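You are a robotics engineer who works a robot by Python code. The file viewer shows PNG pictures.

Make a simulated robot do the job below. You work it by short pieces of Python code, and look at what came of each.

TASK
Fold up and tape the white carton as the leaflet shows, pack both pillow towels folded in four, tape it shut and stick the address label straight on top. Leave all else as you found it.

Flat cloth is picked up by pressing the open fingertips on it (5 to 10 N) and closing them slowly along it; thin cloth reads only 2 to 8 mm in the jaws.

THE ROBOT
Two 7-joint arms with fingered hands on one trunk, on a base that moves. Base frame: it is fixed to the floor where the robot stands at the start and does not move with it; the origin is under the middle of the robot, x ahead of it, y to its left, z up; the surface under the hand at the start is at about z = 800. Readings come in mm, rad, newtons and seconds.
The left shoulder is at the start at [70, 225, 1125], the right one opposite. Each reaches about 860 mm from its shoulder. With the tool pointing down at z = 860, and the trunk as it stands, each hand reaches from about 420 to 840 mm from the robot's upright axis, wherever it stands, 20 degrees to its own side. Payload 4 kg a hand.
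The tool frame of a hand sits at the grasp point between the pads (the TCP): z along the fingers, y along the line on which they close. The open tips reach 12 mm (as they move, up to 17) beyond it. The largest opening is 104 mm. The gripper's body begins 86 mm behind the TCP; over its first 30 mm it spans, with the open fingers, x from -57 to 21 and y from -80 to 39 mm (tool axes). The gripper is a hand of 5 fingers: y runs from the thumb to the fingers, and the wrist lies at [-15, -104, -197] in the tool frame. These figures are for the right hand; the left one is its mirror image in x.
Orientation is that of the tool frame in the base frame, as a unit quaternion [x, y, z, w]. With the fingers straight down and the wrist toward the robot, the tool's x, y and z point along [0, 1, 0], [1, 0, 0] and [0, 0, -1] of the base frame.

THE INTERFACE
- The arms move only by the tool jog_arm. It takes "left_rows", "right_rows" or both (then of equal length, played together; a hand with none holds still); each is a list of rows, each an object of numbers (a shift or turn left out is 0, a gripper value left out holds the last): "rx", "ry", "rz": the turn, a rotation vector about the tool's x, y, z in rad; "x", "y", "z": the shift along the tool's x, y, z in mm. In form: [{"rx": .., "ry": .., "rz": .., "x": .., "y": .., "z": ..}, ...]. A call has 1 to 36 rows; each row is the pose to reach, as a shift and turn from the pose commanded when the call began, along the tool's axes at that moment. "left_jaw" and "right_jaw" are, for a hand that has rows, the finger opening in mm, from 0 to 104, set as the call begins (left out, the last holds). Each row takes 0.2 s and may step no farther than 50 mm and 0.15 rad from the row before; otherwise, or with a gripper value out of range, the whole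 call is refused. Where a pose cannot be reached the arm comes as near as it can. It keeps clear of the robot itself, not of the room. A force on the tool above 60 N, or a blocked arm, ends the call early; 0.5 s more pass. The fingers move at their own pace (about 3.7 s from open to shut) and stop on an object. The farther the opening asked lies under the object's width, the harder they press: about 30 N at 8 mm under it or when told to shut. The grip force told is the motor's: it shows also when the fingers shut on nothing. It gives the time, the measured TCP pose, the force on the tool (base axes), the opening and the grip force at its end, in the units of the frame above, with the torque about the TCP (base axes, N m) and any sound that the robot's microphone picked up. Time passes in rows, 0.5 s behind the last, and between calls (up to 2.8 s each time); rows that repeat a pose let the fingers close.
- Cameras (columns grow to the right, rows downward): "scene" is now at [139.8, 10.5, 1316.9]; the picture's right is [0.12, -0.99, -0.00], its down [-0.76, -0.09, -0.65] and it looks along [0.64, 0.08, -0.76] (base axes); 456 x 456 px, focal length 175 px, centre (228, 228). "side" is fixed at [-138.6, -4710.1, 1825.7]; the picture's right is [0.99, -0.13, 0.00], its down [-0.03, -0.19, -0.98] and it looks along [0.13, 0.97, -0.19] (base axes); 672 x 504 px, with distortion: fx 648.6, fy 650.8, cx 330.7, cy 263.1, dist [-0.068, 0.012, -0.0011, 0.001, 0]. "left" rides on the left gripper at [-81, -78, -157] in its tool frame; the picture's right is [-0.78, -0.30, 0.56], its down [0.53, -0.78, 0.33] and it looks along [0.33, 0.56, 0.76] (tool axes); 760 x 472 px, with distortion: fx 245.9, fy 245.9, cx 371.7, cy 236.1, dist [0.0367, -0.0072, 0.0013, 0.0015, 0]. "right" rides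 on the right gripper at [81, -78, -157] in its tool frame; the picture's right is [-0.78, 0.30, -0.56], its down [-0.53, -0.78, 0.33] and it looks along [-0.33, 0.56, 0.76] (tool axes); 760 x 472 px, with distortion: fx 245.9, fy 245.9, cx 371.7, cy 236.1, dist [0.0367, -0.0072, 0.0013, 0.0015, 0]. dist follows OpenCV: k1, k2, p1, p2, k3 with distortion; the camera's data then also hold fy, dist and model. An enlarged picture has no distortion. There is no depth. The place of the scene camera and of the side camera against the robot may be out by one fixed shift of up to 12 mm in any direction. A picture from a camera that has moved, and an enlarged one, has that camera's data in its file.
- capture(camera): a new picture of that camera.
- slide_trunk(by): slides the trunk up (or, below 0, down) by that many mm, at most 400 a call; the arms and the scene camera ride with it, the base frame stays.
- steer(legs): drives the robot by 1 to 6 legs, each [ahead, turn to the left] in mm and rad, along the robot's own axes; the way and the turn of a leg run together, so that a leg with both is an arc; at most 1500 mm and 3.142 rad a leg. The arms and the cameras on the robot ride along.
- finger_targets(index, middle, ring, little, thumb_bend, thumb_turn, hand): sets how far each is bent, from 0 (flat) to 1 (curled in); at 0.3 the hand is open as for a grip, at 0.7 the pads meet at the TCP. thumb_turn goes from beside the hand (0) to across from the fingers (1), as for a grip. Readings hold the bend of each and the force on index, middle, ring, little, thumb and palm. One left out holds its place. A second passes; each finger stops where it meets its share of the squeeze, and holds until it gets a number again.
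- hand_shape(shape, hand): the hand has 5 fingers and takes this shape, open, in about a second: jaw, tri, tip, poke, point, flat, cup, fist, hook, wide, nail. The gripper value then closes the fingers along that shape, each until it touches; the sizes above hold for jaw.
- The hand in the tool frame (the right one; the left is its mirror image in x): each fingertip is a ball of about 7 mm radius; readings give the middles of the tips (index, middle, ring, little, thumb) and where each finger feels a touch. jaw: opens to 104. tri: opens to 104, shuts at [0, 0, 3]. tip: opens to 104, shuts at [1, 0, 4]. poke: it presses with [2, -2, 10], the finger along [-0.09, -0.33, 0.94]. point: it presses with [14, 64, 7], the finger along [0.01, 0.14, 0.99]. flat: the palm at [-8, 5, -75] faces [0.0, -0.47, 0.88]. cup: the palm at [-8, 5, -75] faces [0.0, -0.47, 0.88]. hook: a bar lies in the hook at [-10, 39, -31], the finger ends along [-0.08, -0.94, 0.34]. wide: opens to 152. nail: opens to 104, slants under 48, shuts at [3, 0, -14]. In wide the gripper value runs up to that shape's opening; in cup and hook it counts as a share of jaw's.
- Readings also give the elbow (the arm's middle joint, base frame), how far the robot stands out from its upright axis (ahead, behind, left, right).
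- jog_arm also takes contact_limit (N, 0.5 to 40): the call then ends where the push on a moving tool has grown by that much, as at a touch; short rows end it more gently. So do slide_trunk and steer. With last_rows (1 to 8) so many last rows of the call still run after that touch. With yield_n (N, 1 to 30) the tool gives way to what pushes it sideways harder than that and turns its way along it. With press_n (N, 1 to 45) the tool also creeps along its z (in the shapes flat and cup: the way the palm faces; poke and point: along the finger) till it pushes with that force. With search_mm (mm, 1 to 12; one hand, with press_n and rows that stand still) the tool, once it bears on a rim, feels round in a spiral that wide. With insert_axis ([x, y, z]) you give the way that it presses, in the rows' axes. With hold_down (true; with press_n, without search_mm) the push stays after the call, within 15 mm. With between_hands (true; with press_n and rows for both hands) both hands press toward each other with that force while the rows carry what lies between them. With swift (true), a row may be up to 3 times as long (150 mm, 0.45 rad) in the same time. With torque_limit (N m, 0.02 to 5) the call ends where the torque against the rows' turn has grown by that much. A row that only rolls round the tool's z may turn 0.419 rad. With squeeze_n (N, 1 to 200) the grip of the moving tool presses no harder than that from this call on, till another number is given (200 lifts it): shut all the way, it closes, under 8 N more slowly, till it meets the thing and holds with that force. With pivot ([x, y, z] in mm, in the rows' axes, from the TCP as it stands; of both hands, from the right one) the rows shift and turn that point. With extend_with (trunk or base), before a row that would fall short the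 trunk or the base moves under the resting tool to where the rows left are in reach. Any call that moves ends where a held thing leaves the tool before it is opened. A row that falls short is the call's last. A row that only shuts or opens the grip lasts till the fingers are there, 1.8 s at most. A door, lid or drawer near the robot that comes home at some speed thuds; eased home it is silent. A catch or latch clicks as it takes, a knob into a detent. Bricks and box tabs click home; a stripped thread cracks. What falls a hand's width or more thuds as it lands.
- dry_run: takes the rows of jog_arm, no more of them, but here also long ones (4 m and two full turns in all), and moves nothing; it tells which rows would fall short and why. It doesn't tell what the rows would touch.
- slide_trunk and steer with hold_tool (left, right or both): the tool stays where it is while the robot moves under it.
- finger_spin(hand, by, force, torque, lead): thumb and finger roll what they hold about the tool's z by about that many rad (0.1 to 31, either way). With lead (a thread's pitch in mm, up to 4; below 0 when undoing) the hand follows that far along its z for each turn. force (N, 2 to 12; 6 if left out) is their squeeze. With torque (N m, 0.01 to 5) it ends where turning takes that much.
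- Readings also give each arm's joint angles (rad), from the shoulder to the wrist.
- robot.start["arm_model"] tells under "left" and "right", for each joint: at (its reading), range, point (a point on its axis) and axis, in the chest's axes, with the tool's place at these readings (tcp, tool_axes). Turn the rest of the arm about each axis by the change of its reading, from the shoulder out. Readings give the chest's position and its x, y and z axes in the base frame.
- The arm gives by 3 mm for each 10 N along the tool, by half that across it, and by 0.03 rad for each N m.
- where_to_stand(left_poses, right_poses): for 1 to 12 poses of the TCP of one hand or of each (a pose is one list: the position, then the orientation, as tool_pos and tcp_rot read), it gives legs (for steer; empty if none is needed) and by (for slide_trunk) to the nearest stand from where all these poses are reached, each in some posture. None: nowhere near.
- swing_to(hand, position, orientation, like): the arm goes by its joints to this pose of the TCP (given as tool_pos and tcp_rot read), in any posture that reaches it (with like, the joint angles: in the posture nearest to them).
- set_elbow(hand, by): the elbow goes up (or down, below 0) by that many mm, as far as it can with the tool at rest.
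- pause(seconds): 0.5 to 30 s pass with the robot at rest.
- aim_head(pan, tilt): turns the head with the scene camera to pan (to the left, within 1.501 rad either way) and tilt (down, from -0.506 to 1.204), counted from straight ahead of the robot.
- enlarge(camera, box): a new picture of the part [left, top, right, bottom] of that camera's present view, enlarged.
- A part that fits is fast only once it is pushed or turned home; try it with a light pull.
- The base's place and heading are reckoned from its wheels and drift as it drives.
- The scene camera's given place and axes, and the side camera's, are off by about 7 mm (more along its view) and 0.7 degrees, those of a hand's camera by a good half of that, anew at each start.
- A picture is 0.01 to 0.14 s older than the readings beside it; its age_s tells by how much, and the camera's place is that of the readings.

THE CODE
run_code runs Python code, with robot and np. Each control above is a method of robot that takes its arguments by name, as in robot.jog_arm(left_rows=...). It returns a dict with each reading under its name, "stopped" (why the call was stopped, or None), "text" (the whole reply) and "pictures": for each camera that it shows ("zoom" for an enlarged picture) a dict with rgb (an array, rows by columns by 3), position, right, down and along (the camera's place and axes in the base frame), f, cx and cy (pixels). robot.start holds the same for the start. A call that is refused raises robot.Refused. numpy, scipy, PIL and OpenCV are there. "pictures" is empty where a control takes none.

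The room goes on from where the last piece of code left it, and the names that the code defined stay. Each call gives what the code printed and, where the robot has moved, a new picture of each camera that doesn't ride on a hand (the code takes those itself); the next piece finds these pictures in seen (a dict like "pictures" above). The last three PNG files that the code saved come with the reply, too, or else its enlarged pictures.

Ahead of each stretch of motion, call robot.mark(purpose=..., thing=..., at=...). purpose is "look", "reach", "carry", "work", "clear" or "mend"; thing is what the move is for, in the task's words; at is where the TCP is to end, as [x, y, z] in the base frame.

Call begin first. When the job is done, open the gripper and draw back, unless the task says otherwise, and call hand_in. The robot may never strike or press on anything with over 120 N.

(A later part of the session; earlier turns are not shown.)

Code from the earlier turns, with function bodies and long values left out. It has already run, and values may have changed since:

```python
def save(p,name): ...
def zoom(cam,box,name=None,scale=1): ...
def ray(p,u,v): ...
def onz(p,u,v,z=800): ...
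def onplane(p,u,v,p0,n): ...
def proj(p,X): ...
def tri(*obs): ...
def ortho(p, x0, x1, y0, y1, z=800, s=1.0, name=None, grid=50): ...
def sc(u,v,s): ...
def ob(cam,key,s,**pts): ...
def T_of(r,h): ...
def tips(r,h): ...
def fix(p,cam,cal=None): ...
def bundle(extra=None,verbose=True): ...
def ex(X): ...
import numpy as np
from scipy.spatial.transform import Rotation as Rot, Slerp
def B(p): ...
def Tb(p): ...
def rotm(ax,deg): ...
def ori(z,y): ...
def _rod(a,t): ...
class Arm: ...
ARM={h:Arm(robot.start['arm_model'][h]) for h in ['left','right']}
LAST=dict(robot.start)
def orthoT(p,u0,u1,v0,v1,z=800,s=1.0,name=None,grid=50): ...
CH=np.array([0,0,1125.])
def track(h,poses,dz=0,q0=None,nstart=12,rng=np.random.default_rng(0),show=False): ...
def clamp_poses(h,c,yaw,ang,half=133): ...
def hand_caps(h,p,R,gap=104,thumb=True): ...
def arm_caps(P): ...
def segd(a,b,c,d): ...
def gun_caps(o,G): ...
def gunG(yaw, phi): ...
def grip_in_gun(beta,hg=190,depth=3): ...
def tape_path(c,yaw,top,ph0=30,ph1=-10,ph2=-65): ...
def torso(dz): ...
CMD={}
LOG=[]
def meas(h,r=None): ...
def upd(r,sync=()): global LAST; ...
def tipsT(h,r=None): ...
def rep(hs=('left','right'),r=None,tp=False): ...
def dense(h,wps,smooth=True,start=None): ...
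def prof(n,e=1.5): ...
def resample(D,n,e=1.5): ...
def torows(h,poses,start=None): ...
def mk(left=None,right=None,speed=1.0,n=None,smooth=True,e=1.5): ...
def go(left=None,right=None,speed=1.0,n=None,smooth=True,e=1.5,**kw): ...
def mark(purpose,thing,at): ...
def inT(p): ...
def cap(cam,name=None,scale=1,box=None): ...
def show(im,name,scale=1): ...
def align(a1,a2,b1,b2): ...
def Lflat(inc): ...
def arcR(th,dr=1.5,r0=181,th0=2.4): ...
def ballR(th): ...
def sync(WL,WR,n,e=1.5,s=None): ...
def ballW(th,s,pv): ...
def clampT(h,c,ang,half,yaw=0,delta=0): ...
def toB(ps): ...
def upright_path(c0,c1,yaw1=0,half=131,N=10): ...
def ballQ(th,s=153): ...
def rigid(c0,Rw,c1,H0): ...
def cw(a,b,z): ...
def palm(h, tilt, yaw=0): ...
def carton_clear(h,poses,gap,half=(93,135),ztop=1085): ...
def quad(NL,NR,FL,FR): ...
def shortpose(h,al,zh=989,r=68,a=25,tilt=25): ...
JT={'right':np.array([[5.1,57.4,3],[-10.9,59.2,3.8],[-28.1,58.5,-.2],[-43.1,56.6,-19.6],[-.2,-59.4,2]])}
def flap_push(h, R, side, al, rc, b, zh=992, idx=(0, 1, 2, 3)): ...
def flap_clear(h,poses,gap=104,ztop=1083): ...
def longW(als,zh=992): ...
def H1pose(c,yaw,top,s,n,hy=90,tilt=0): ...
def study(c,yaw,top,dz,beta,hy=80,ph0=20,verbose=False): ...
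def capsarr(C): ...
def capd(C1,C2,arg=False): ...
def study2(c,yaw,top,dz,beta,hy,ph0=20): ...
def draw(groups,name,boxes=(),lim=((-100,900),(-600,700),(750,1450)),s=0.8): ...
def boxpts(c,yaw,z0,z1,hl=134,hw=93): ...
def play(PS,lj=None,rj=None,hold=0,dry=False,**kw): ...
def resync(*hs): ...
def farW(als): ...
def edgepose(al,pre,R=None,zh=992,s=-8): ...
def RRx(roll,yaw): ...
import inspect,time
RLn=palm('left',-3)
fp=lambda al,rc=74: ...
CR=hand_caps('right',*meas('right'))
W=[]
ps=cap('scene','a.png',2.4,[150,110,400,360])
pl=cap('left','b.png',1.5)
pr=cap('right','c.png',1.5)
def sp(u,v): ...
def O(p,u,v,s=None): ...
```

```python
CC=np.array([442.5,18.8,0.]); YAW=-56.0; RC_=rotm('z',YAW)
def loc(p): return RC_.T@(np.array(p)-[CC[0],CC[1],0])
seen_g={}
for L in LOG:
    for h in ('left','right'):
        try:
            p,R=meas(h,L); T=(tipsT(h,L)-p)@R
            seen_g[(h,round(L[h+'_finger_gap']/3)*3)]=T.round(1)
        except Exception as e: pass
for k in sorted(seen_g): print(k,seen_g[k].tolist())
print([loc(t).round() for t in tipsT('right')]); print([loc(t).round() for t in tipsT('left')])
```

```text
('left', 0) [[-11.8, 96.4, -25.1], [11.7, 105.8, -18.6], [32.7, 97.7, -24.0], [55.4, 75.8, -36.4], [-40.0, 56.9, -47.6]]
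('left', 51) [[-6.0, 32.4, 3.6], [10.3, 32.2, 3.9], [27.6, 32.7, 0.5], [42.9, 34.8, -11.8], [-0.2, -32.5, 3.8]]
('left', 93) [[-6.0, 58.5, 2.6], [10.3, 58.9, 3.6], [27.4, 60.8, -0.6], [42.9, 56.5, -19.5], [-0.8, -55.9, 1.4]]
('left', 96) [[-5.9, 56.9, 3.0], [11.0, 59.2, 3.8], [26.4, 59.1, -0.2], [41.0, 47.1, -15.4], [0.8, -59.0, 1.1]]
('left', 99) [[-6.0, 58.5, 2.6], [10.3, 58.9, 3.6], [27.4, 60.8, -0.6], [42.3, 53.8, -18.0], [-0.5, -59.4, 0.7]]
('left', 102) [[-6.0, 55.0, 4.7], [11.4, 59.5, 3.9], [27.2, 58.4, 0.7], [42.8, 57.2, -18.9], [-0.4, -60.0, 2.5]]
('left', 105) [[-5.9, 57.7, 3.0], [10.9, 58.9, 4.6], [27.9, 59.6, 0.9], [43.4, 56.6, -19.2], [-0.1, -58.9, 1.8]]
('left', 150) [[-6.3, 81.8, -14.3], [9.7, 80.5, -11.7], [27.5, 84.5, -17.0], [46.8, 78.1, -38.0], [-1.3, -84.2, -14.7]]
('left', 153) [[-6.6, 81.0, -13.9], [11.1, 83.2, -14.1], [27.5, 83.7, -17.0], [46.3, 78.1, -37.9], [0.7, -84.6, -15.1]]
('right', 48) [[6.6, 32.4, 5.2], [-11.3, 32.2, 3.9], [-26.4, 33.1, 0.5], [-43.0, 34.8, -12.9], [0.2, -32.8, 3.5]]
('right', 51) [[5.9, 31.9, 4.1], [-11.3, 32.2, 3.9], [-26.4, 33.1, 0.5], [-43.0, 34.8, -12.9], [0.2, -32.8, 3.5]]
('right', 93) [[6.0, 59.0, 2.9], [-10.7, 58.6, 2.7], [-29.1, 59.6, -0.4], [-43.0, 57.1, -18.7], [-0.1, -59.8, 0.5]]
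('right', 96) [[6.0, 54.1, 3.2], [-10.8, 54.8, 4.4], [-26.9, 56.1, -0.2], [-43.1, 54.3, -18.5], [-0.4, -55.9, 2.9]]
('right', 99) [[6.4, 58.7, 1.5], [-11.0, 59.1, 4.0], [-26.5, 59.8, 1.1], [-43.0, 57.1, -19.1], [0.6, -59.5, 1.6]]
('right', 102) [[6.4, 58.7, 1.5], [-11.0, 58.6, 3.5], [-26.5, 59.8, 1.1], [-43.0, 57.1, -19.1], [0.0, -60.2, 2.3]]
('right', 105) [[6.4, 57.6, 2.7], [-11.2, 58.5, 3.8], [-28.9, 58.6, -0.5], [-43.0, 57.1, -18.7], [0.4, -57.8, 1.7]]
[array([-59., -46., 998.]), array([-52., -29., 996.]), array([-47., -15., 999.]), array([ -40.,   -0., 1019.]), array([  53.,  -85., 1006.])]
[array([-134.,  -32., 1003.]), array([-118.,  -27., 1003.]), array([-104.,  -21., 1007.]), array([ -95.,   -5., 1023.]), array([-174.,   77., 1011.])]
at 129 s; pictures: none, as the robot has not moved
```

```python
def tipsAt(h,g):
    m=np.array([1 if h=='right' else -1,1,1.])
    y=7+g/2
    return np.array([[6,y,3.8],[-11,y,4],[-27.5,y+.6,0.4],[-43,np.interp(g,[0,50,104],[10,34.8,57]),np.interp(g,[0,50,104],[-12,-12.5,-19])],[0,-y-.6,3]])*m
def Rh(yaw,tilt=0,roll=0):
    # fingers down, tool y (thumb->fingers) at table yaw; tilt>0: thumb lower / z leans toward +y ; roll about tool y
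    return ori([0,0,-1],rotm('z',yaw)@[1,0,0])@Rot.from_euler('x',-tilt,degrees=True).as_matrix()@Rot.from_euler('y',roll,degrees=True).as_matrix()
RB=Rh(108,22); print(RB.round(2))
TB=tipsAt('right',62)
def rb(n,s,z,R=RB,T=TB,i=1): return (cw(n,s,z)-R@T[i],R)
pB=rb(32,12,998)
print([loc(pB[0]+RB@t).round() for t in TB])
pR0,RR0=CMD['right']
Rm=Slerp([0,1],Rot.from_matrix([RR0,RB]))
WR=[(pR0+[0,0,30]+RC_@[4,0,0],Rm(.15).as_matrix()),rb(-25,-15,1062,Rm(.6).as_matrix(),tipsAt('right',85)),rb(20,2,1068),rb(48,10,1052),rb(44,12,1026),pB]
RLn=palm('left',-3)
pL0,RL0=CMD['left']
pl1=flap_push('left',RLn,-1,3,78,4)
Lm=Slerp([0,1],Rot.from_matrix([RL0,RLn]))
print(loc(pL0).round(),loc(pl1).round())
def lrot(f,dn,z):   # turn about the little finger tip
    R=Lm(f).as_matrix(); t=JT['left'][3]
    a=pL0+RL0@t; b=pl1+RLn@t
    q=a+(b-a)*f; q[2]=z
    return (q+RC_@[dn,0,0]-R@t,R)
WL=[lrot(0.0,-8,1024),lrot(.25,-12,1032),lrot(.6,-12,1050),lrot(.95,-6,1067),(pl1,RLn),(pl1,RLn)]
PS=sync(WL,WR,15,s=[0,1,2,3,3.8,4.6,5.6])
play(PS,dry=True)
for a,b in zip(PS['left'],PS['right']):
    print(loc(a[0]+a[1]@JT['left'][3]).round(),loc(b[0]+b[1]@TB[1]).round(),loc(b[0]+b[1]@TB[4]).round(),round(capd(hand_caps('left',*a),hand_caps('right',*b,75))))
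print(flap_clear('right',PS['right'],100))
W=[]
for al in (10,20,30,45,60,75,91):
    rc=np.interp(al,[0,30,60,91],[78,80,68,52]); b=np.interp(al,[0,45,91],[4,6,14])
    W.append((flap_push('left',RLn,-1,al,rc,b),RLn))
print([round(capd(hand_caps('left',*w),hand_caps('right',*pB,62))) for w in W])
Q,E,PP,m=track('right',toB(PS['right']),q0=np.array(LAST['right_joint angles'])); print(Q[-1].round(2),E.max(),m)
Q,E,PP,m=track('left',toB(PS['left']+W),q0=np.array(LAST['left_joint angles'])); print(Q[-1].round(2),E.max(),m)
```

```text
[[-0.9 -0.3 -0.1]
 [-0.3  0.9  0.4]
 [ 0.   0.4 -0.9]]
[array([ 27.,  -4., 998.]), array([ 32.,  12., 998.]), array([  37.,   28., 1002.]), array([  46.,   41., 1015.]), array([ 98., -18., 970.])]
[-150.   23. 1009.] [-140.   62. 1054.]
dry 15 rows: every row is in reach
[ -89.  -13. 1025.] [ -33.  -38. 1000.] [  33.  -77. 1005.] 16
[ -93.  -14. 1024.] [ -32.  -38. 1014.] [  35.  -77. 1016.] 21
[ -95.  -13. 1024.] [ -31.  -38. 1027.] [  37.  -76. 1027.] 29
[ -99.  -12. 1025.] [ -27.  -34. 1042.] [  41.  -71. 1036.] 38
[-101.  -10. 1029.] [ -19.  -24. 1055.] [  49.  -59. 1044.] 47
[-103.   -8. 1034.] [ -10.  -14. 1061.] [  58.  -48. 1044.] 59
[-105.   -5. 1042.] [   5.   -5. 1065.] [  72.  -37. 1042.] 75
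[-105.   -3. 1050.] [  20.    2. 1068.] [  86.  -28. 1040.] 92
[-103.    1. 1060.] [  38.    8. 1062.] [ 104.  -23. 1034.] 108
[-102.    3. 1067.] [  48.   10. 1051.] [ 114.  -20. 1024.] 118
[ -99.    4. 1070.] [  46.   11. 1038.] [ 112.  -19. 1011.] 114
[ -97.    4. 1070.] [  44.   12. 1025.] [109. -18. 997.] 113
[ -97.    4. 1070.] [  40.   13. 1013.] [105. -18. 985.] 112
[ -97.    4. 1070.] [  34.   12. 1002.] [100. -18. 974.] 109
[ -97.    4. 1070.] [ 32.  12. 998.] [ 98. -18. 970.] 107
[16, 18, 20, 22, 15, 3, -10, 1, 18, 27, 14, 2, -10, -16, -16]
[101, 88, 73, 50, 34, 22, 10]
[ 1.6  1.1 -1.5  1.8 -0.7  1.   2. ] 0.034047006894209315 0.33264267390289026
[ 1.7  0.2 -1.5  1.1  2.2 -1.8 -1.6] 0.025019427987361495 0.17164018773952883
at 131 s; pictures: scene, side
```

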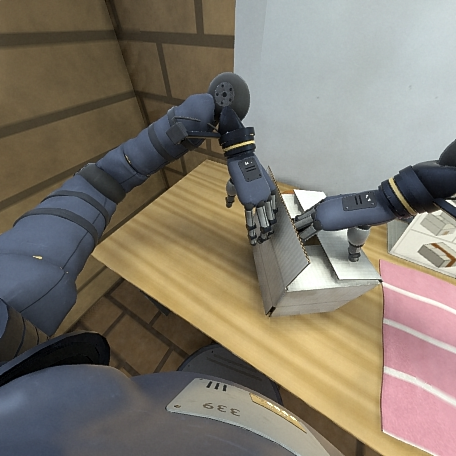

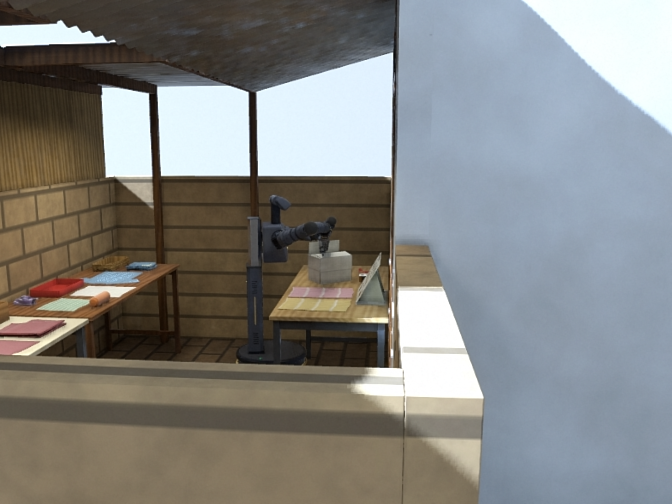

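```python
TB=tipsAt('right',58)
def rb(n,s,z,R=RB,T=TB,i=1): return (cw(n,s,z)-R@T[i],R)
pB=rb(37,17,998)
print([loc(pB[0]+RB@t).round() for t in TB])
WR=[(pR0+[0,0,32]+RC_@[4,0,0],Rm(.15).as_matrix()),rb(-22,-15,1068,Rm(.6).as_matrix(),tipsAt('right',85)),rb(22,4,1075),rb(50,14,1056),rb(48,17,1026),pB]
pl1=flap_push('left',RLn,-1,3,78,-3)
WL=[lrot(0.0,-8,1024),lrot(.25,-12,1032),lrot(.6,-12,1050),lrot(.95,-6,1067),(pl1,RLn),(pl1,RLn)]
PS=sync(WL,WR,16,s=[0,1,2,3,3.8,4.7,5.9])
mark('mend','white carton: steady it against sliding',pB[0])
r=play(PS,rj=58); rep(tp=True)
print([loc(t).round() for t in tipsT('right')])
ps=cap('scene','a.png',2.4,[150,110,400,360])
pl=cap('left','b.png',1.5)
pr=cap('right','c.png',1.5)
```

```text
[array([ 32.,   1., 998.]), array([ 37.,  17., 998.]), array([  42.,   33., 1002.]), array([  50.,   46., 1015.]), array([ 99., -12., 972.])]
t 134.5 stopped: None chest z 1126.5 {}
  left tcp [ 409.3  165.5 1053.6] err [-0.1  0.2 -0.3] aerr 0.009 F [-3.5  2.2 -1.1] M [-0.19, -0.32, 0.04] gap 96.9 grip 0.0 ff [0.1, 0.1, 0.1, 1.0, 0.1, 0.1]
    q [1.65, 0.45, -1.29, 1.52, 2.26, -1.88, -1.46] elb [ 293.  421. 1157.]
    tips [[359.3, 138.3, 1047.5], [367.0, 123.1, 1046.7], [375.6, 110.4, 1050.8], [385.3, 99.0, 1069.6], [458.4, 198.2, 1055.7]]
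  right tcp [478.7 -40.5 990.7] err [ 1.1 -1.5  2.5] aerr 0.006 F [ 4.2 -3.   6.5] M [0.27, 0.52, 0.09] gap 57.8 grip 0.1 ff [0.1, 5.6, 0.1, 0.1, 0.0, 0.1]
    q [1.73, 1.05, -1.75, 1.8, -0.55, 1.0, 1.87] elb [ 348. -439. 1152.]
    tips [[462.1, -9.4, 1000.0], [479.5, -5.3, 1001.2], [493.6, 0.6, 1003.7], [508.8, 2.6, 1016.8], [488.7, -72.4, 974.8]]
  >> left joints allow a turn about the tool's z of: [1.396, -4.887]
  >> right joints allow a turn about the tool's z of: [0.873, -5.411]
  >> stops so far: 1, the hardest at 68 N
[array([  34.,    0., 1000.]), array([  41.,   17., 1001.]), array([  44.,   32., 1004.]), array([  51.,   46., 1017.]), array([101., -13., 975.])]
at 136 s; pictures: scene, side, a.png, b.png, c.png
```

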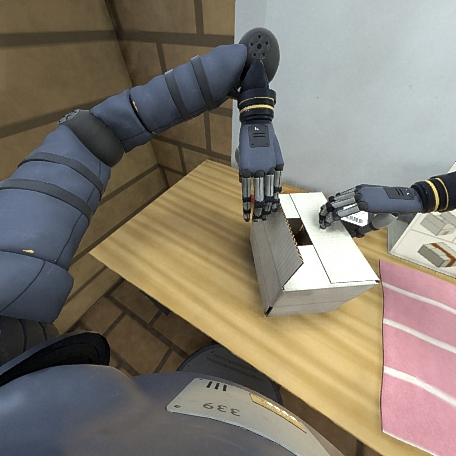

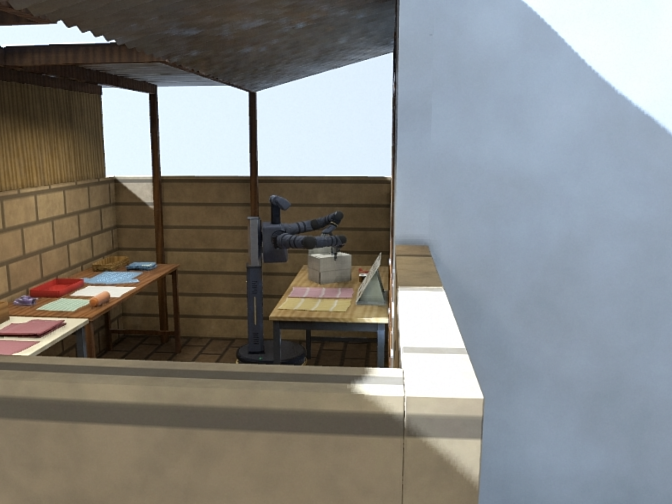

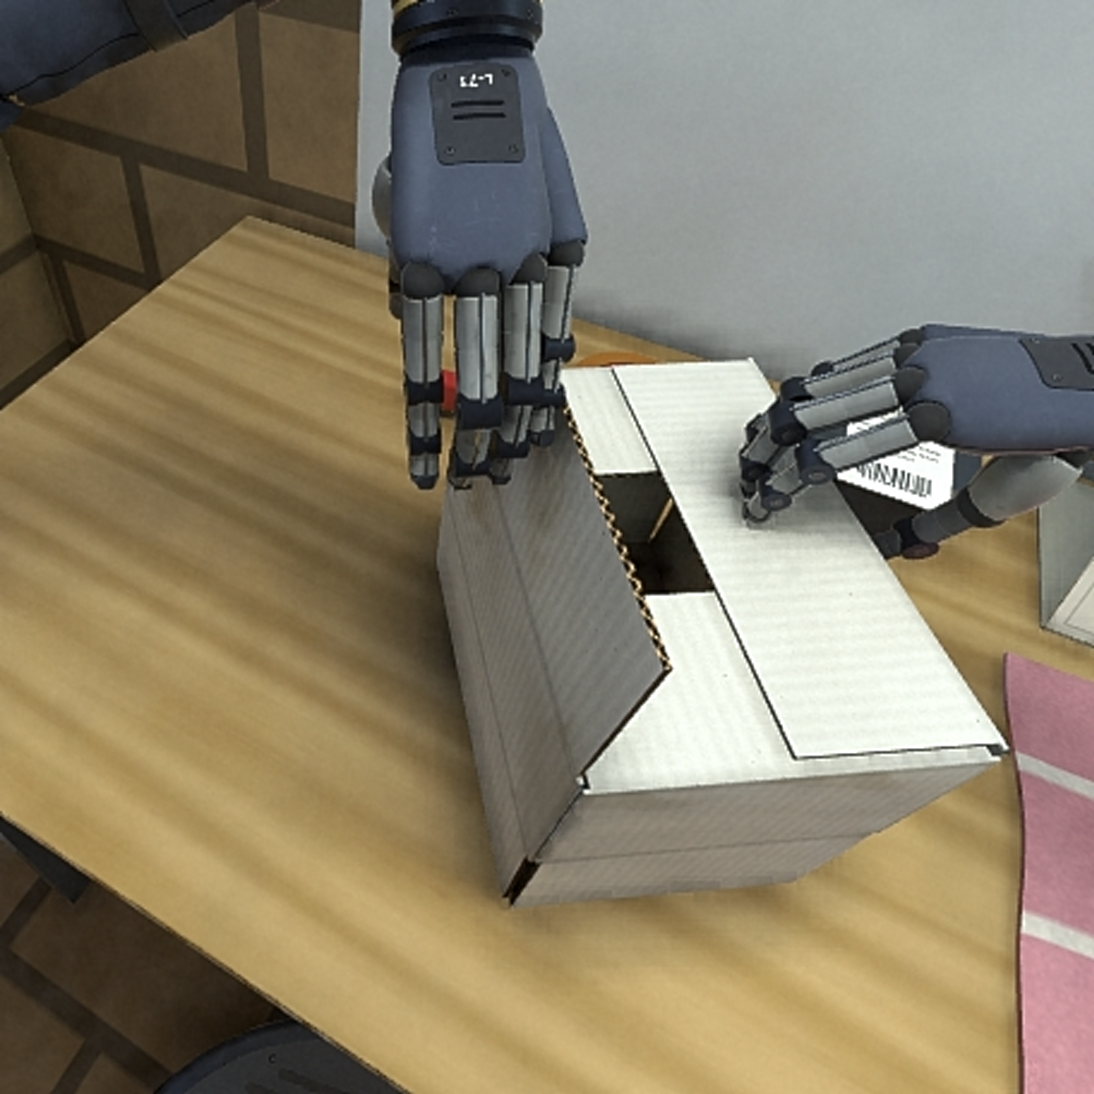

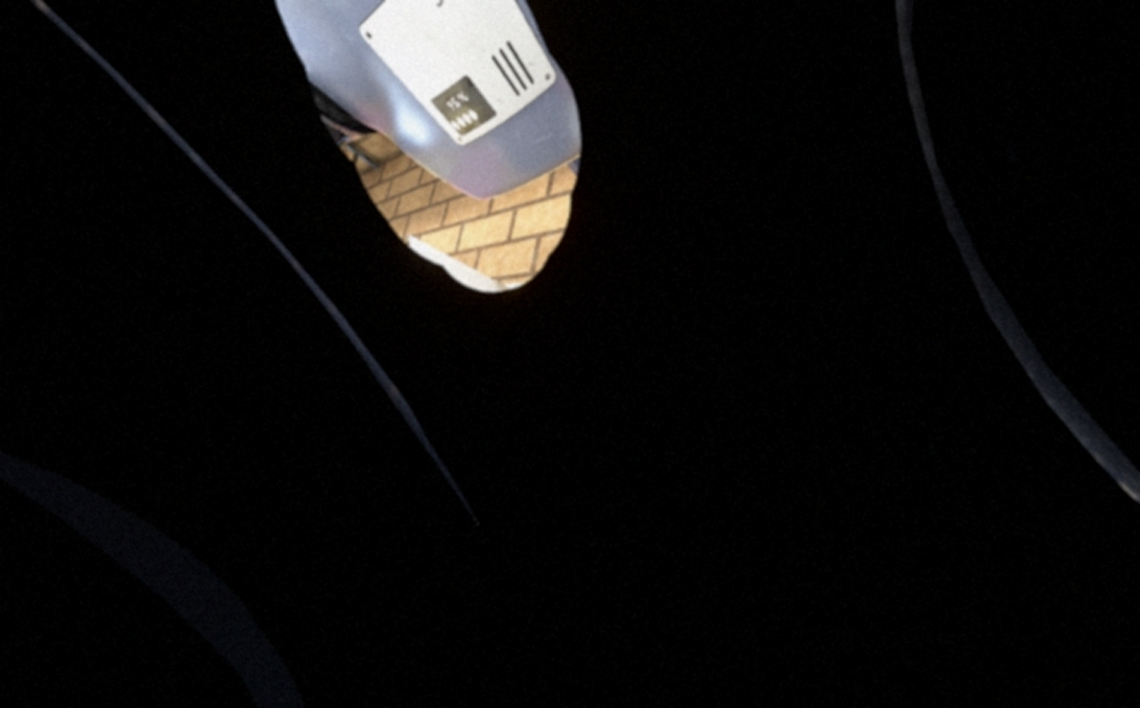

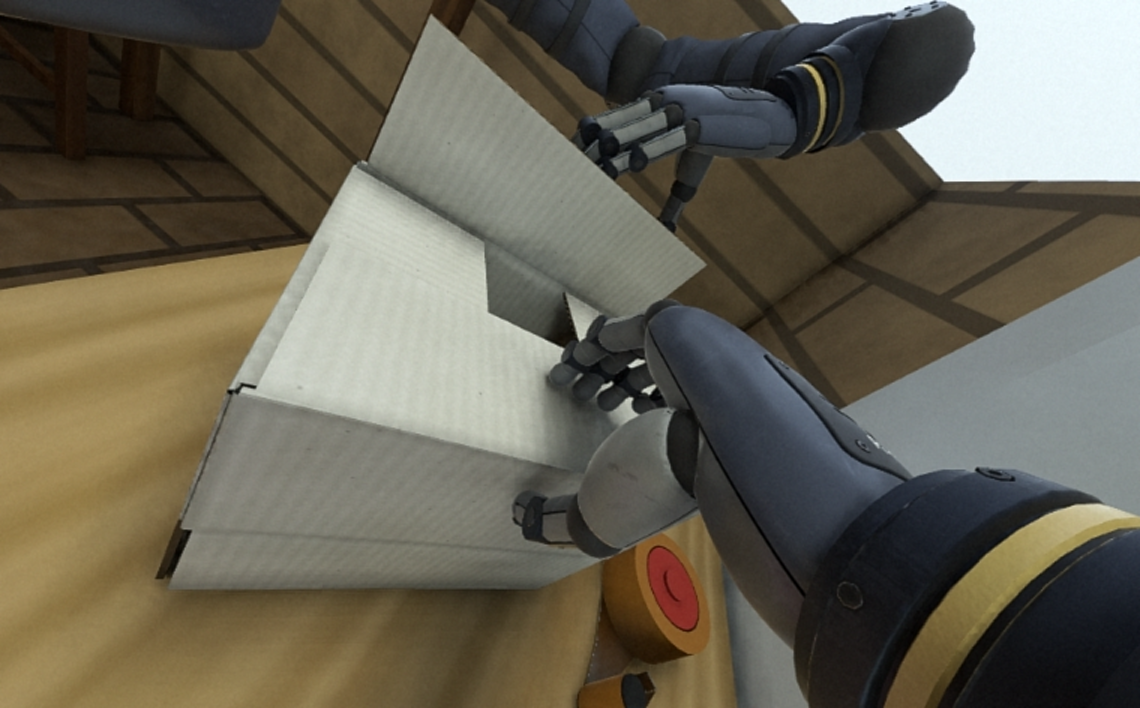

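```python
CR=hand_caps('right',*meas('right'),58)
def Lroll(a): return RC_@rotm('v',-a)@RC_.T@RLn
print((RC_.T@Lroll(8))[:,2])
W=[]
for al in (10,20,30,40,50):
    rc=np.interp(al,[0,30,60,91],[78,80,70,52]); b=np.interp(al,[0,45,91],[-3,-2,10]); R=Lroll(al/50*6)
    W.append((flap_push('left',R,-1,al,rc,b),R))
print([round(capd(hand_caps('left',*w),CR)) for w in W])
mark('work','white carton: near long bottom flap',W[-1][0])
r=go(left=W,n=8,e=1.0,contact_limit=14); rep(tp=True)
ps=cap('scene','a.png',2.4,[150,110,400,360])
pr=cap('right','c.png',1.5)
```

```text
[ 0.1  0.1 -1. ]
[106, 93, 78, 62, 49]
t 139.7 stopped: None chest z 1128.4 {}
  left tcp [ 450.6  109.6 1049.7] err [-1.2  1.3  2.1] aerr 0.013 F [-5.1  2.9  3.3] M [0.11, -0.14, -0.39] gap 96.9 grip 0.0 ff [0.1, 0.1, 6.4, 0.0, 0.0, 0.0]
    q [1.63, 0.3, -1.28, 1.35, 2.19, -1.82, -1.55] elb [ 318.  377. 1155.]
    tips [[400.4, 82.7, 1043.6], [407.8, 67.3, 1044.5], [412.9, 56.1, 1050.1], [426.9, 43.7, 1070.4], [500.1, 141.6, 1051.3]]
  right tcp [478.9 -40.8 990.6] err [ 1.3 -1.9  2.4] aerr 0.009 F [ 5.1 -5.4  6.5] M [0.33, 0.63, 0.22] gap 58.9 grip 0.1 ff [0.1, 5.6, 0.1, 0.0, 5.0, 0.1]
    q [1.73, 1.05, -1.75, 1.8, -0.55, 1.0, 1.87] elb [ 349. -438. 1153.]
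    tips [[462.3, -9.8, 999.8], [477.9, -2.7, 1001.3], [493.8, 0.3, 1003.5], [508.9, 2.3, 1016.7], [489.0, -73.4, 974.3]]
  >> left joints allow a turn about the tool's z of: [1.396, -4.887]
  >> stops so far: 1, the hardest at 68 N
at 141 s; pictures: scene, side, a.png, c.png
```

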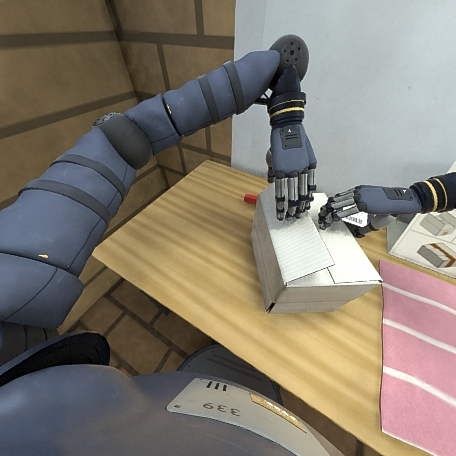

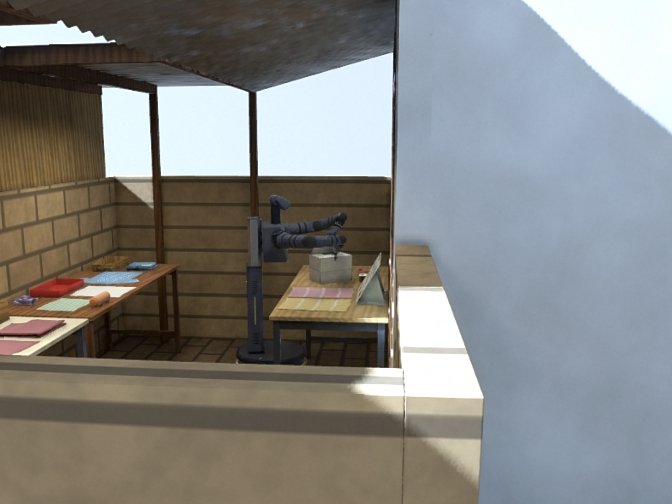

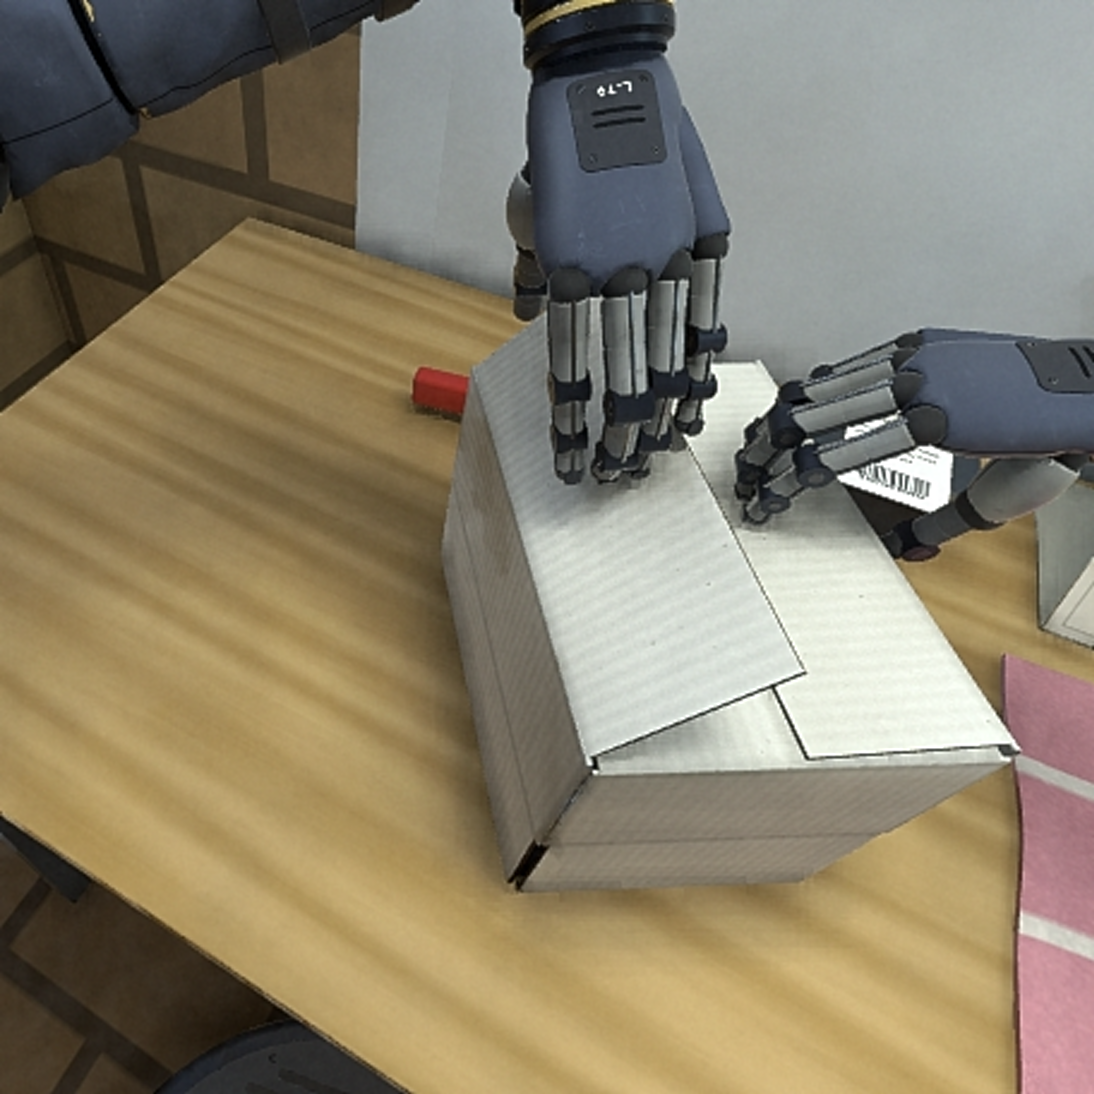

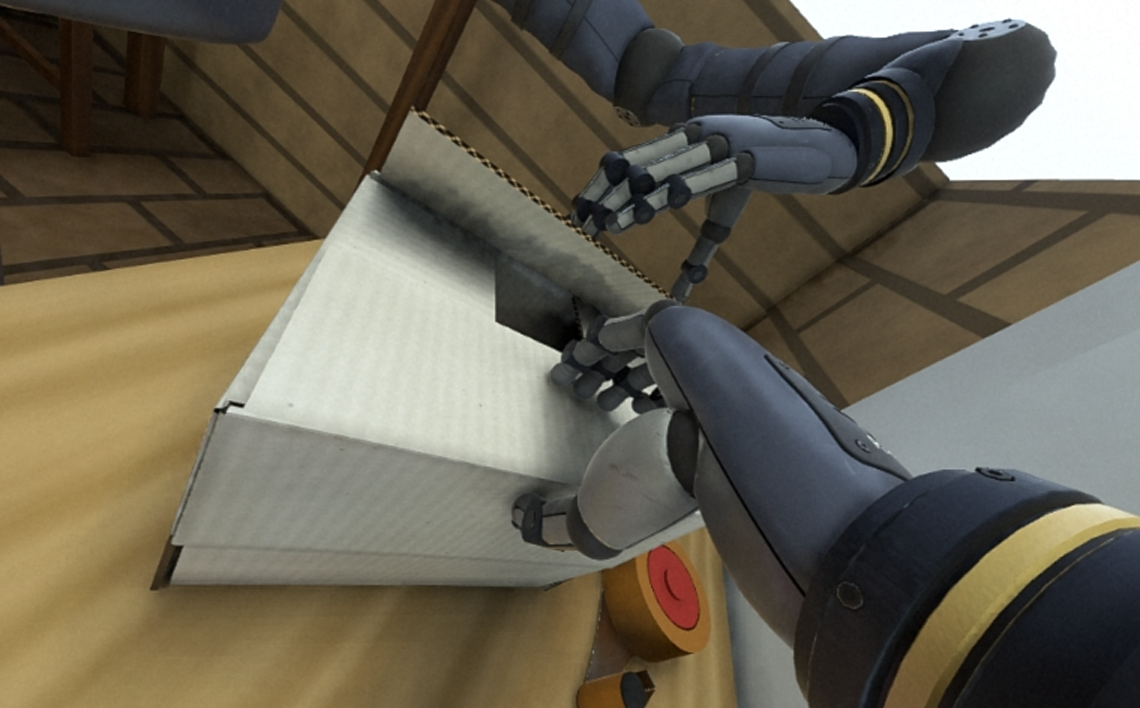

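```python
W=[]
for al,rc,b,ro in ((62,68,-4,5),(75,60,-6,3),(85,54,-8,1),(93,52,-9,0)):
    R=Lroll(ro); W.append((flap_push('left',R,-1,al,rc,b),R))
print([round(capd(hand_caps('left',*w),CR)) for w in W])
r=go(left=W,n=6,e=1.0,contact_limit=14); rep(tp=True)
print([loc(t).round() for t in tipsT('left')])
ps=cap('scene','a.png',2.4,[150,110,400,360])
pl=cap('left','b.png',1.5)
pr=cap('right','c.png',1.5)
```

```text
[38, 27, 21, 15]
t 145.2 stopped: None chest z 1128.4 {}
  left tcp [ 459.6   80.7 1009.2] err [-0.4  0.   2.4] aerr 0.013 F [-1.5  2.3  5.3] M [-0.25, 0.04, 0.09] gap 97.1 grip 0.1 ff [0.0, 5.1, 0.1, 0.1, 0.0, 0.0]
    q [1.59, 0.17, -1.34, 1.24, 2.14, -1.82, -1.54] elb [ 335.  339. 1140.]
    tips [[409.3, 53.8, 1003.9], [417.0, 37.3, 1002.5], [426.3, 24.0, 1006.9], [434.9, 13.5, 1027.2], [508.9, 113.1, 1010.5]]
  right tcp [478.8 -40.3 990.9] err [ 1.2 -1.4  2.7] aerr 0.008 F [ 4.6 -3.1  7.2] M [0.29, 0.5, 0.15] gap 57.8 grip 0.1 ff [0.1, 6.7, 0.1, 0.0, 5.6, 0.0]
    q [1.73, 1.05, -1.75, 1.8, -0.55, 1.0, 1.87] elb [ 349. -438. 1153.]
    tips [[462.3, -9.3, 1000.2], [478.4, -4.2, 1001.3], [493.8, 0.7, 1004.0], [508.9, 2.7, 1017.1], [489.2, -71.0, 974.8]]
  >> left joints allow a turn about the tool's z of: [1.396, -4.538]
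  >> stops so far: 1, the hardest at 68 N
[array([ -48.,   -8., 1004.]), array([ -30.,  -11., 1002.]), array([ -13.,  -10., 1007.]), array([   0.,   -9., 1027.]), array([ -41.,  108., 1010.])]
at 147 s; pictures: scene, side, a.png, b.png, c.png
```

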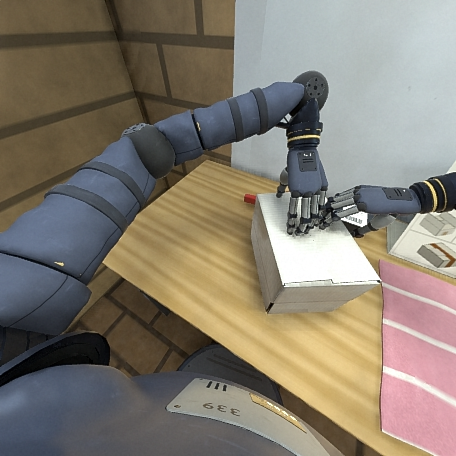

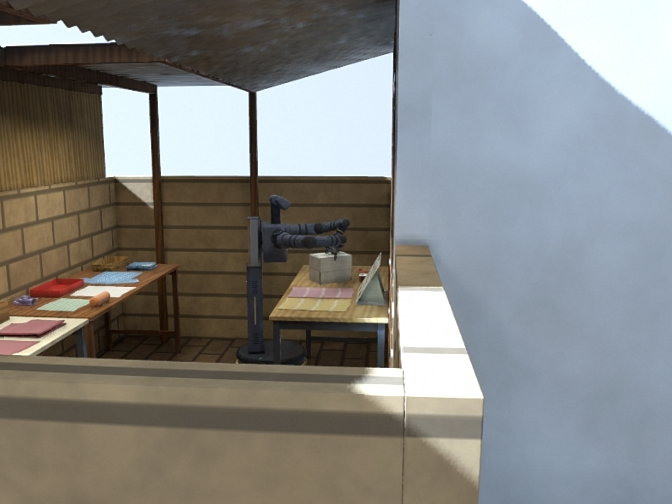

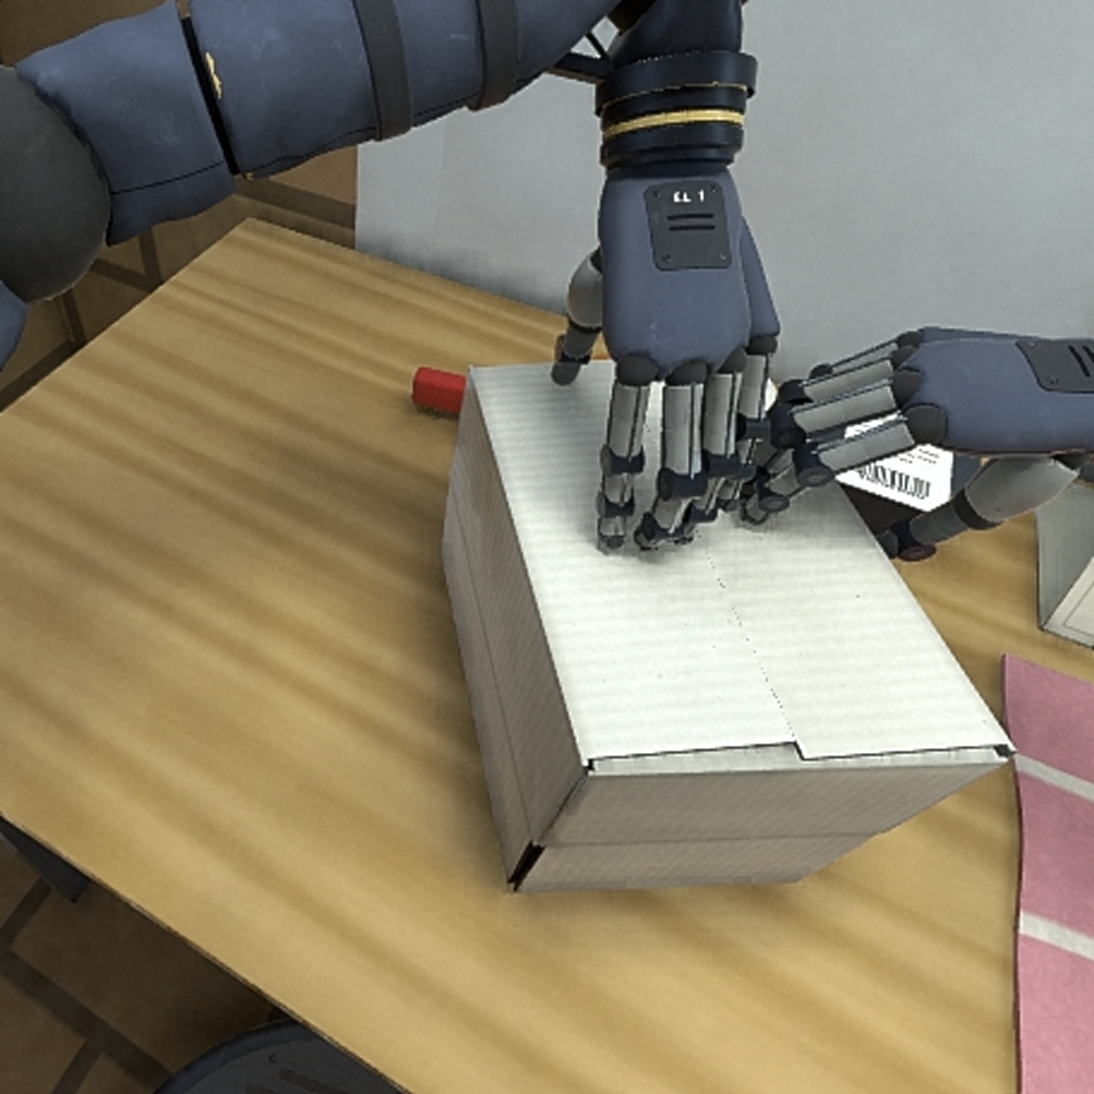

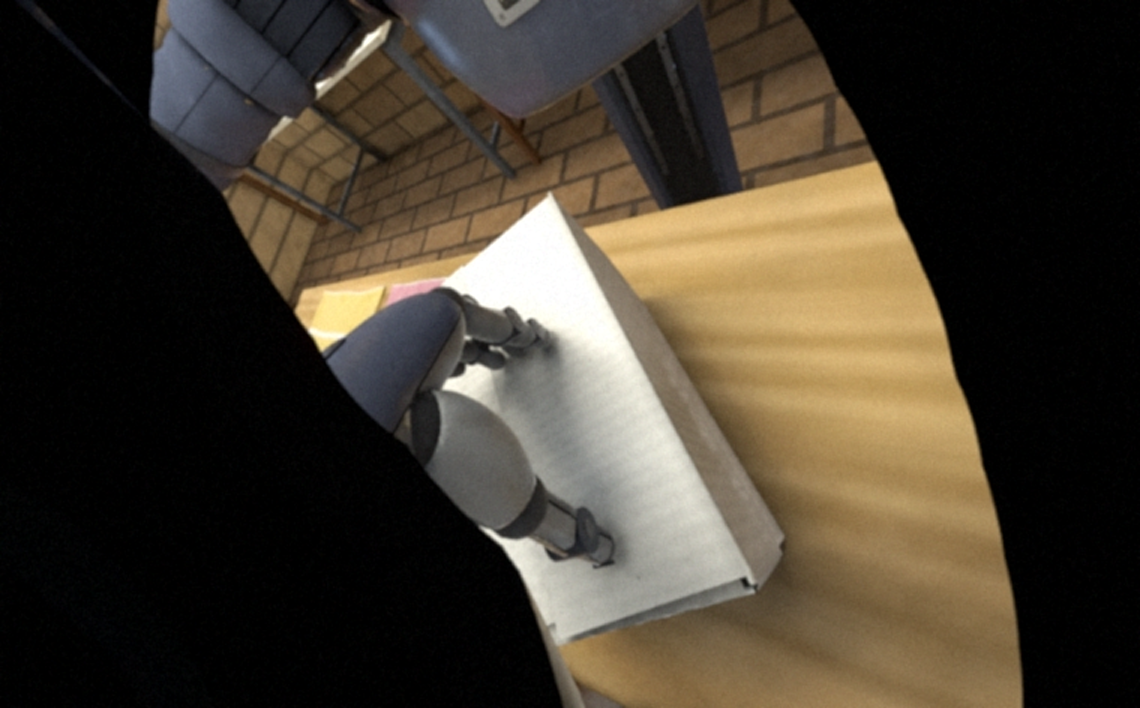

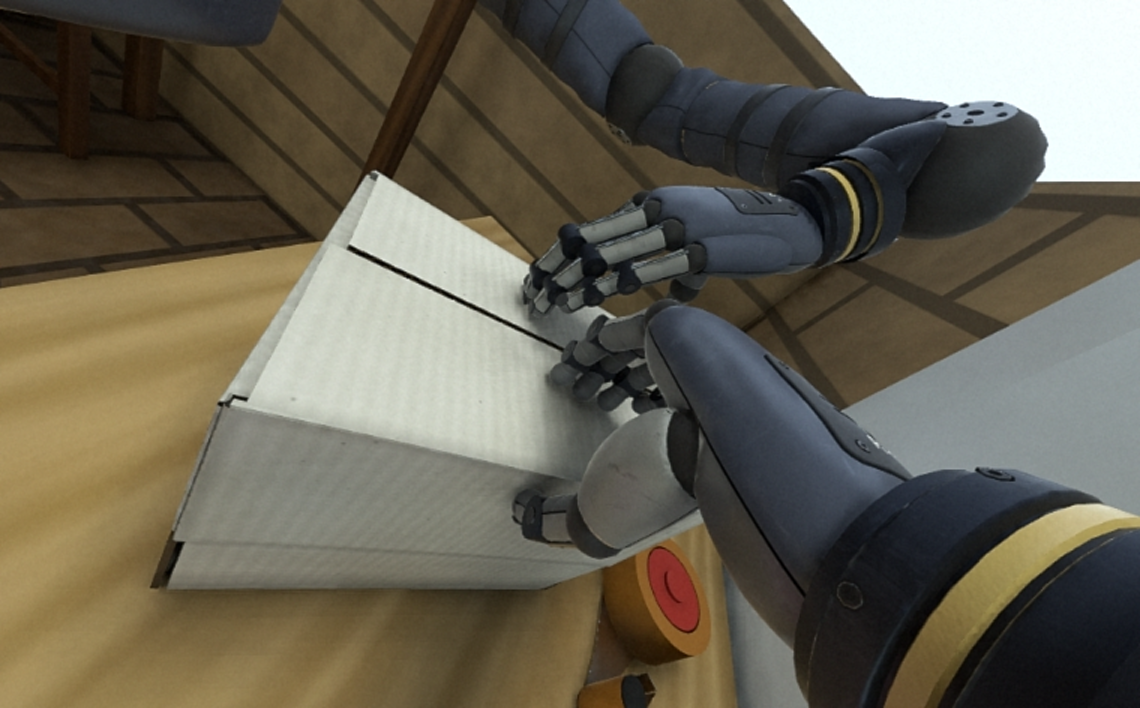

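```python
NR,e1=tri(O(ps,588,767),O(pr,372,173),O(pl,550,195)); FR,e2=tri(O(ps,1012,750),O(pr,222,404)); NL,e3=tri(O(ps,470,367),O(pl,755,590))
print(NR,e1,FR,e2,NL,e3); print([loc(x).round(1) for x in (NR,FR,NL)])
print('near flap tip',loc(tri(O(ps,796,741),O(pr,349,244))[0]),'far flap tip',loc(tri(O(ps,803,757),O(pr,347,249))[0]))
d1=NL-NR; d2=FR-NR
print(np.degrees(np.arctan2(d1[1],d1[0])),np.degrees(np.arctan2(d2[1],d2[0]))+90,(NL+FR)/2)
pz=cap('scene','d.png',2.4,[250,240,390,330])
pq=cap('side','e.png',1.6,[285,225,380,297])
```

```text
[291.5  25.7 993.5] [1.8, 2.4, 1.3] [ 387.4 -129.2  993.7] [2.7, 2.7] [506.2 170.5 994.7] [0.5, 0.5]
[array([ -90.1, -121.3,  993.5]), array([  91.8, -128.4,  993.7]), array([-90.2, 137.6, 994.7])]
near flap tip [  -1.1 -118.3  997.9] far flap tip [   0.6 -121.1  995. ]
34.01948625055925 31.760040858377018 [446.8  20.7 994.2]
at 149 s; pictures: d.png, e.png
```

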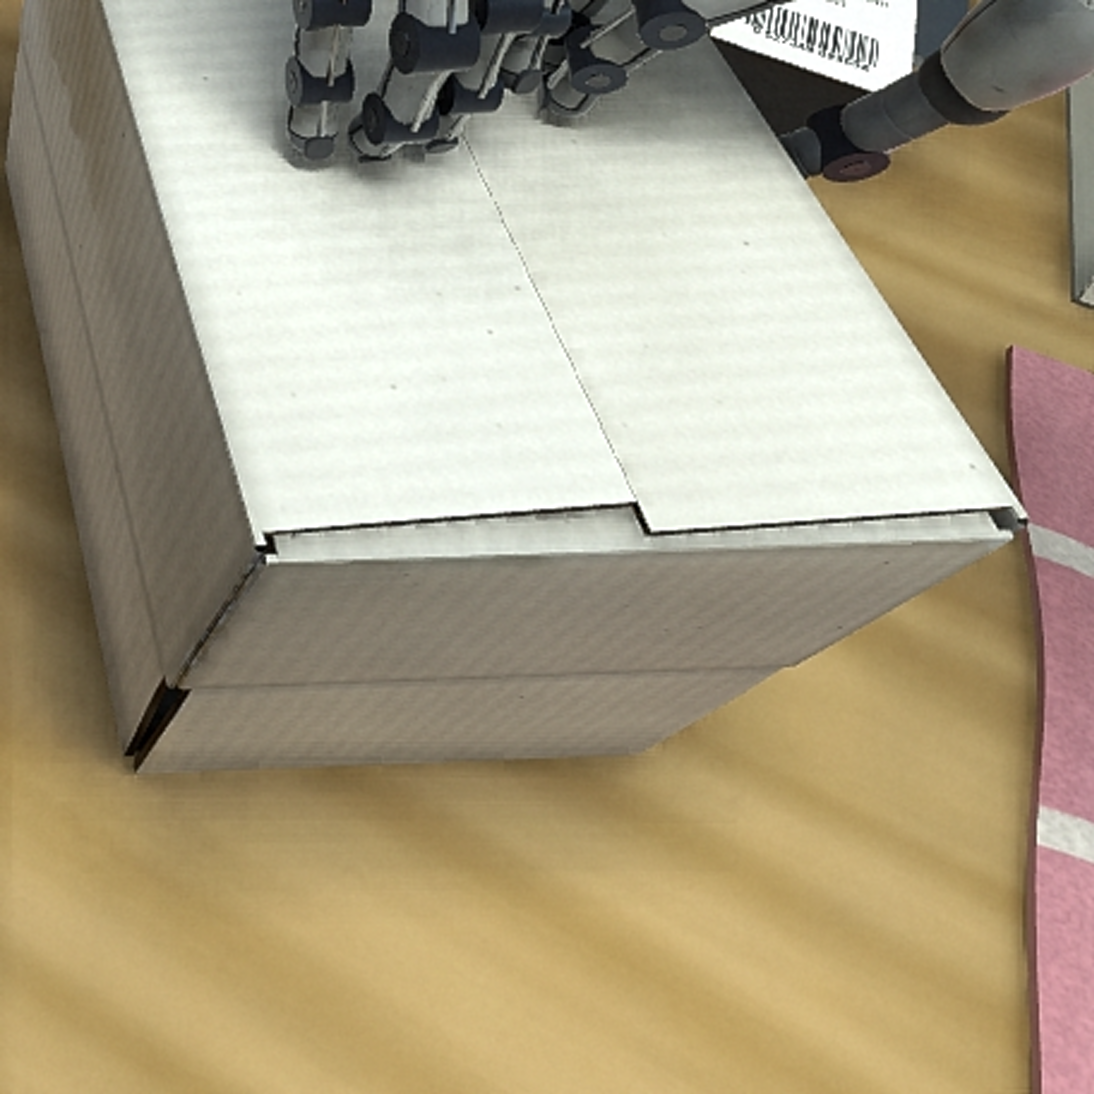

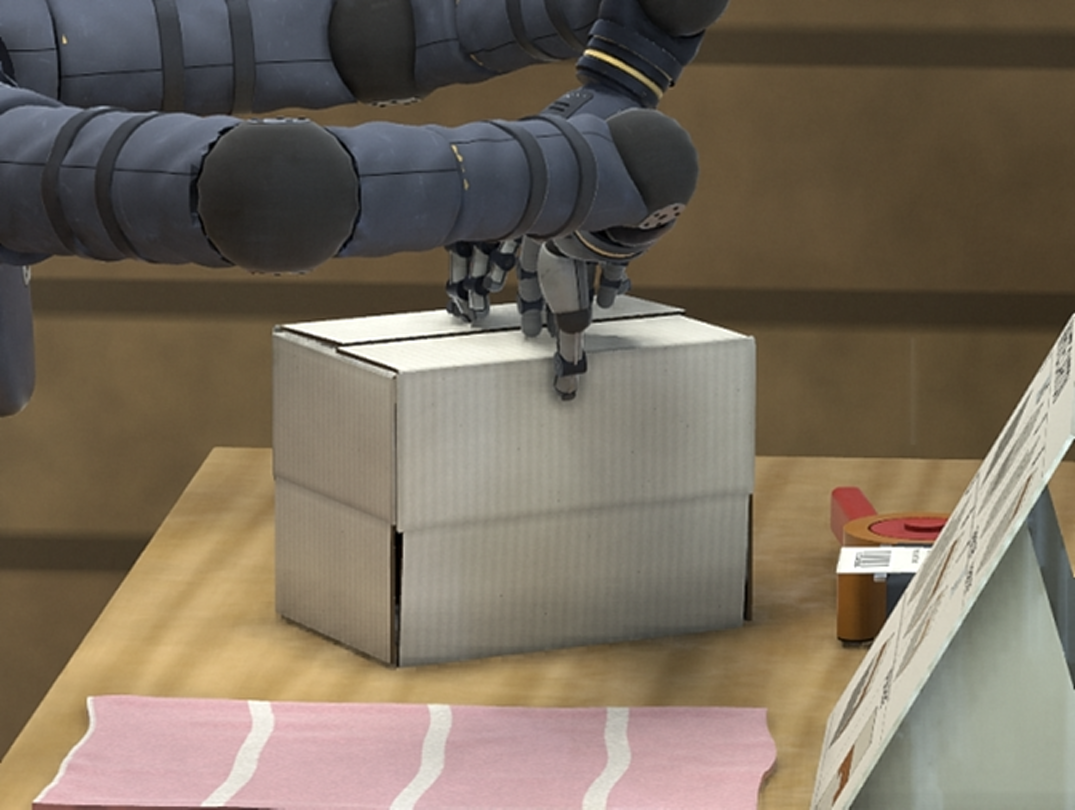

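```python
CC=np.array([446.8,20.7,0.]); YAW=-56.3; RC_=rotm('z',YAW)
print(ARM['left'].rg.round(2).tolist(), ARM['right'].rg.round(2).tolist(), CH)
print({k:v for k,v in LAST.items() if 'stands' in k or 'robot' in k})
cB=B(CC)[:2]; yB=YAW+90-12
t0=time.time(); res=[]
for th in (0,-10,-20,-30):
  for d in (0,50,100):
    c=(rotm('z',-th)@np.r_[cB,0])[:2]+[d,0]; y=yB-th
    for dz in (0,40):
      for beta in (10,25):
        o=study2(c,y,996,dz,beta,62,20)
        if o: res.append((round(o[0]),th,d,dz,beta,c.round().tolist(),round(y),np.round(o[1:],2).tolist()))
res.sort(reverse=True)
for x in res[:15]: print(x)
print(time.time()-t0)
```

```text
[[-1.15, 2.97], [-0.4, 2.57], [-2.57, 2.57], [0.03, 2.51], [-2.86, 2.86], [-2.01, 2.01], [-3.0, 3.0]] [[-1.15, 2.97], [-0.4, 2.57], [-2.57, 2.57], [0.03, 2.51], [-2.86, 2.86], [-2.01, 2.01], [-3.0, 3.0]] [   0.    0. 1125.]
{'robot x, y, heading': [-1.6, -3.2, -0.001], 'stands out': [620.0, 270.0, 340.0, 570.0]}
0.2738349437713623
at 149 s; pictures: none, as the robot has not moved
```

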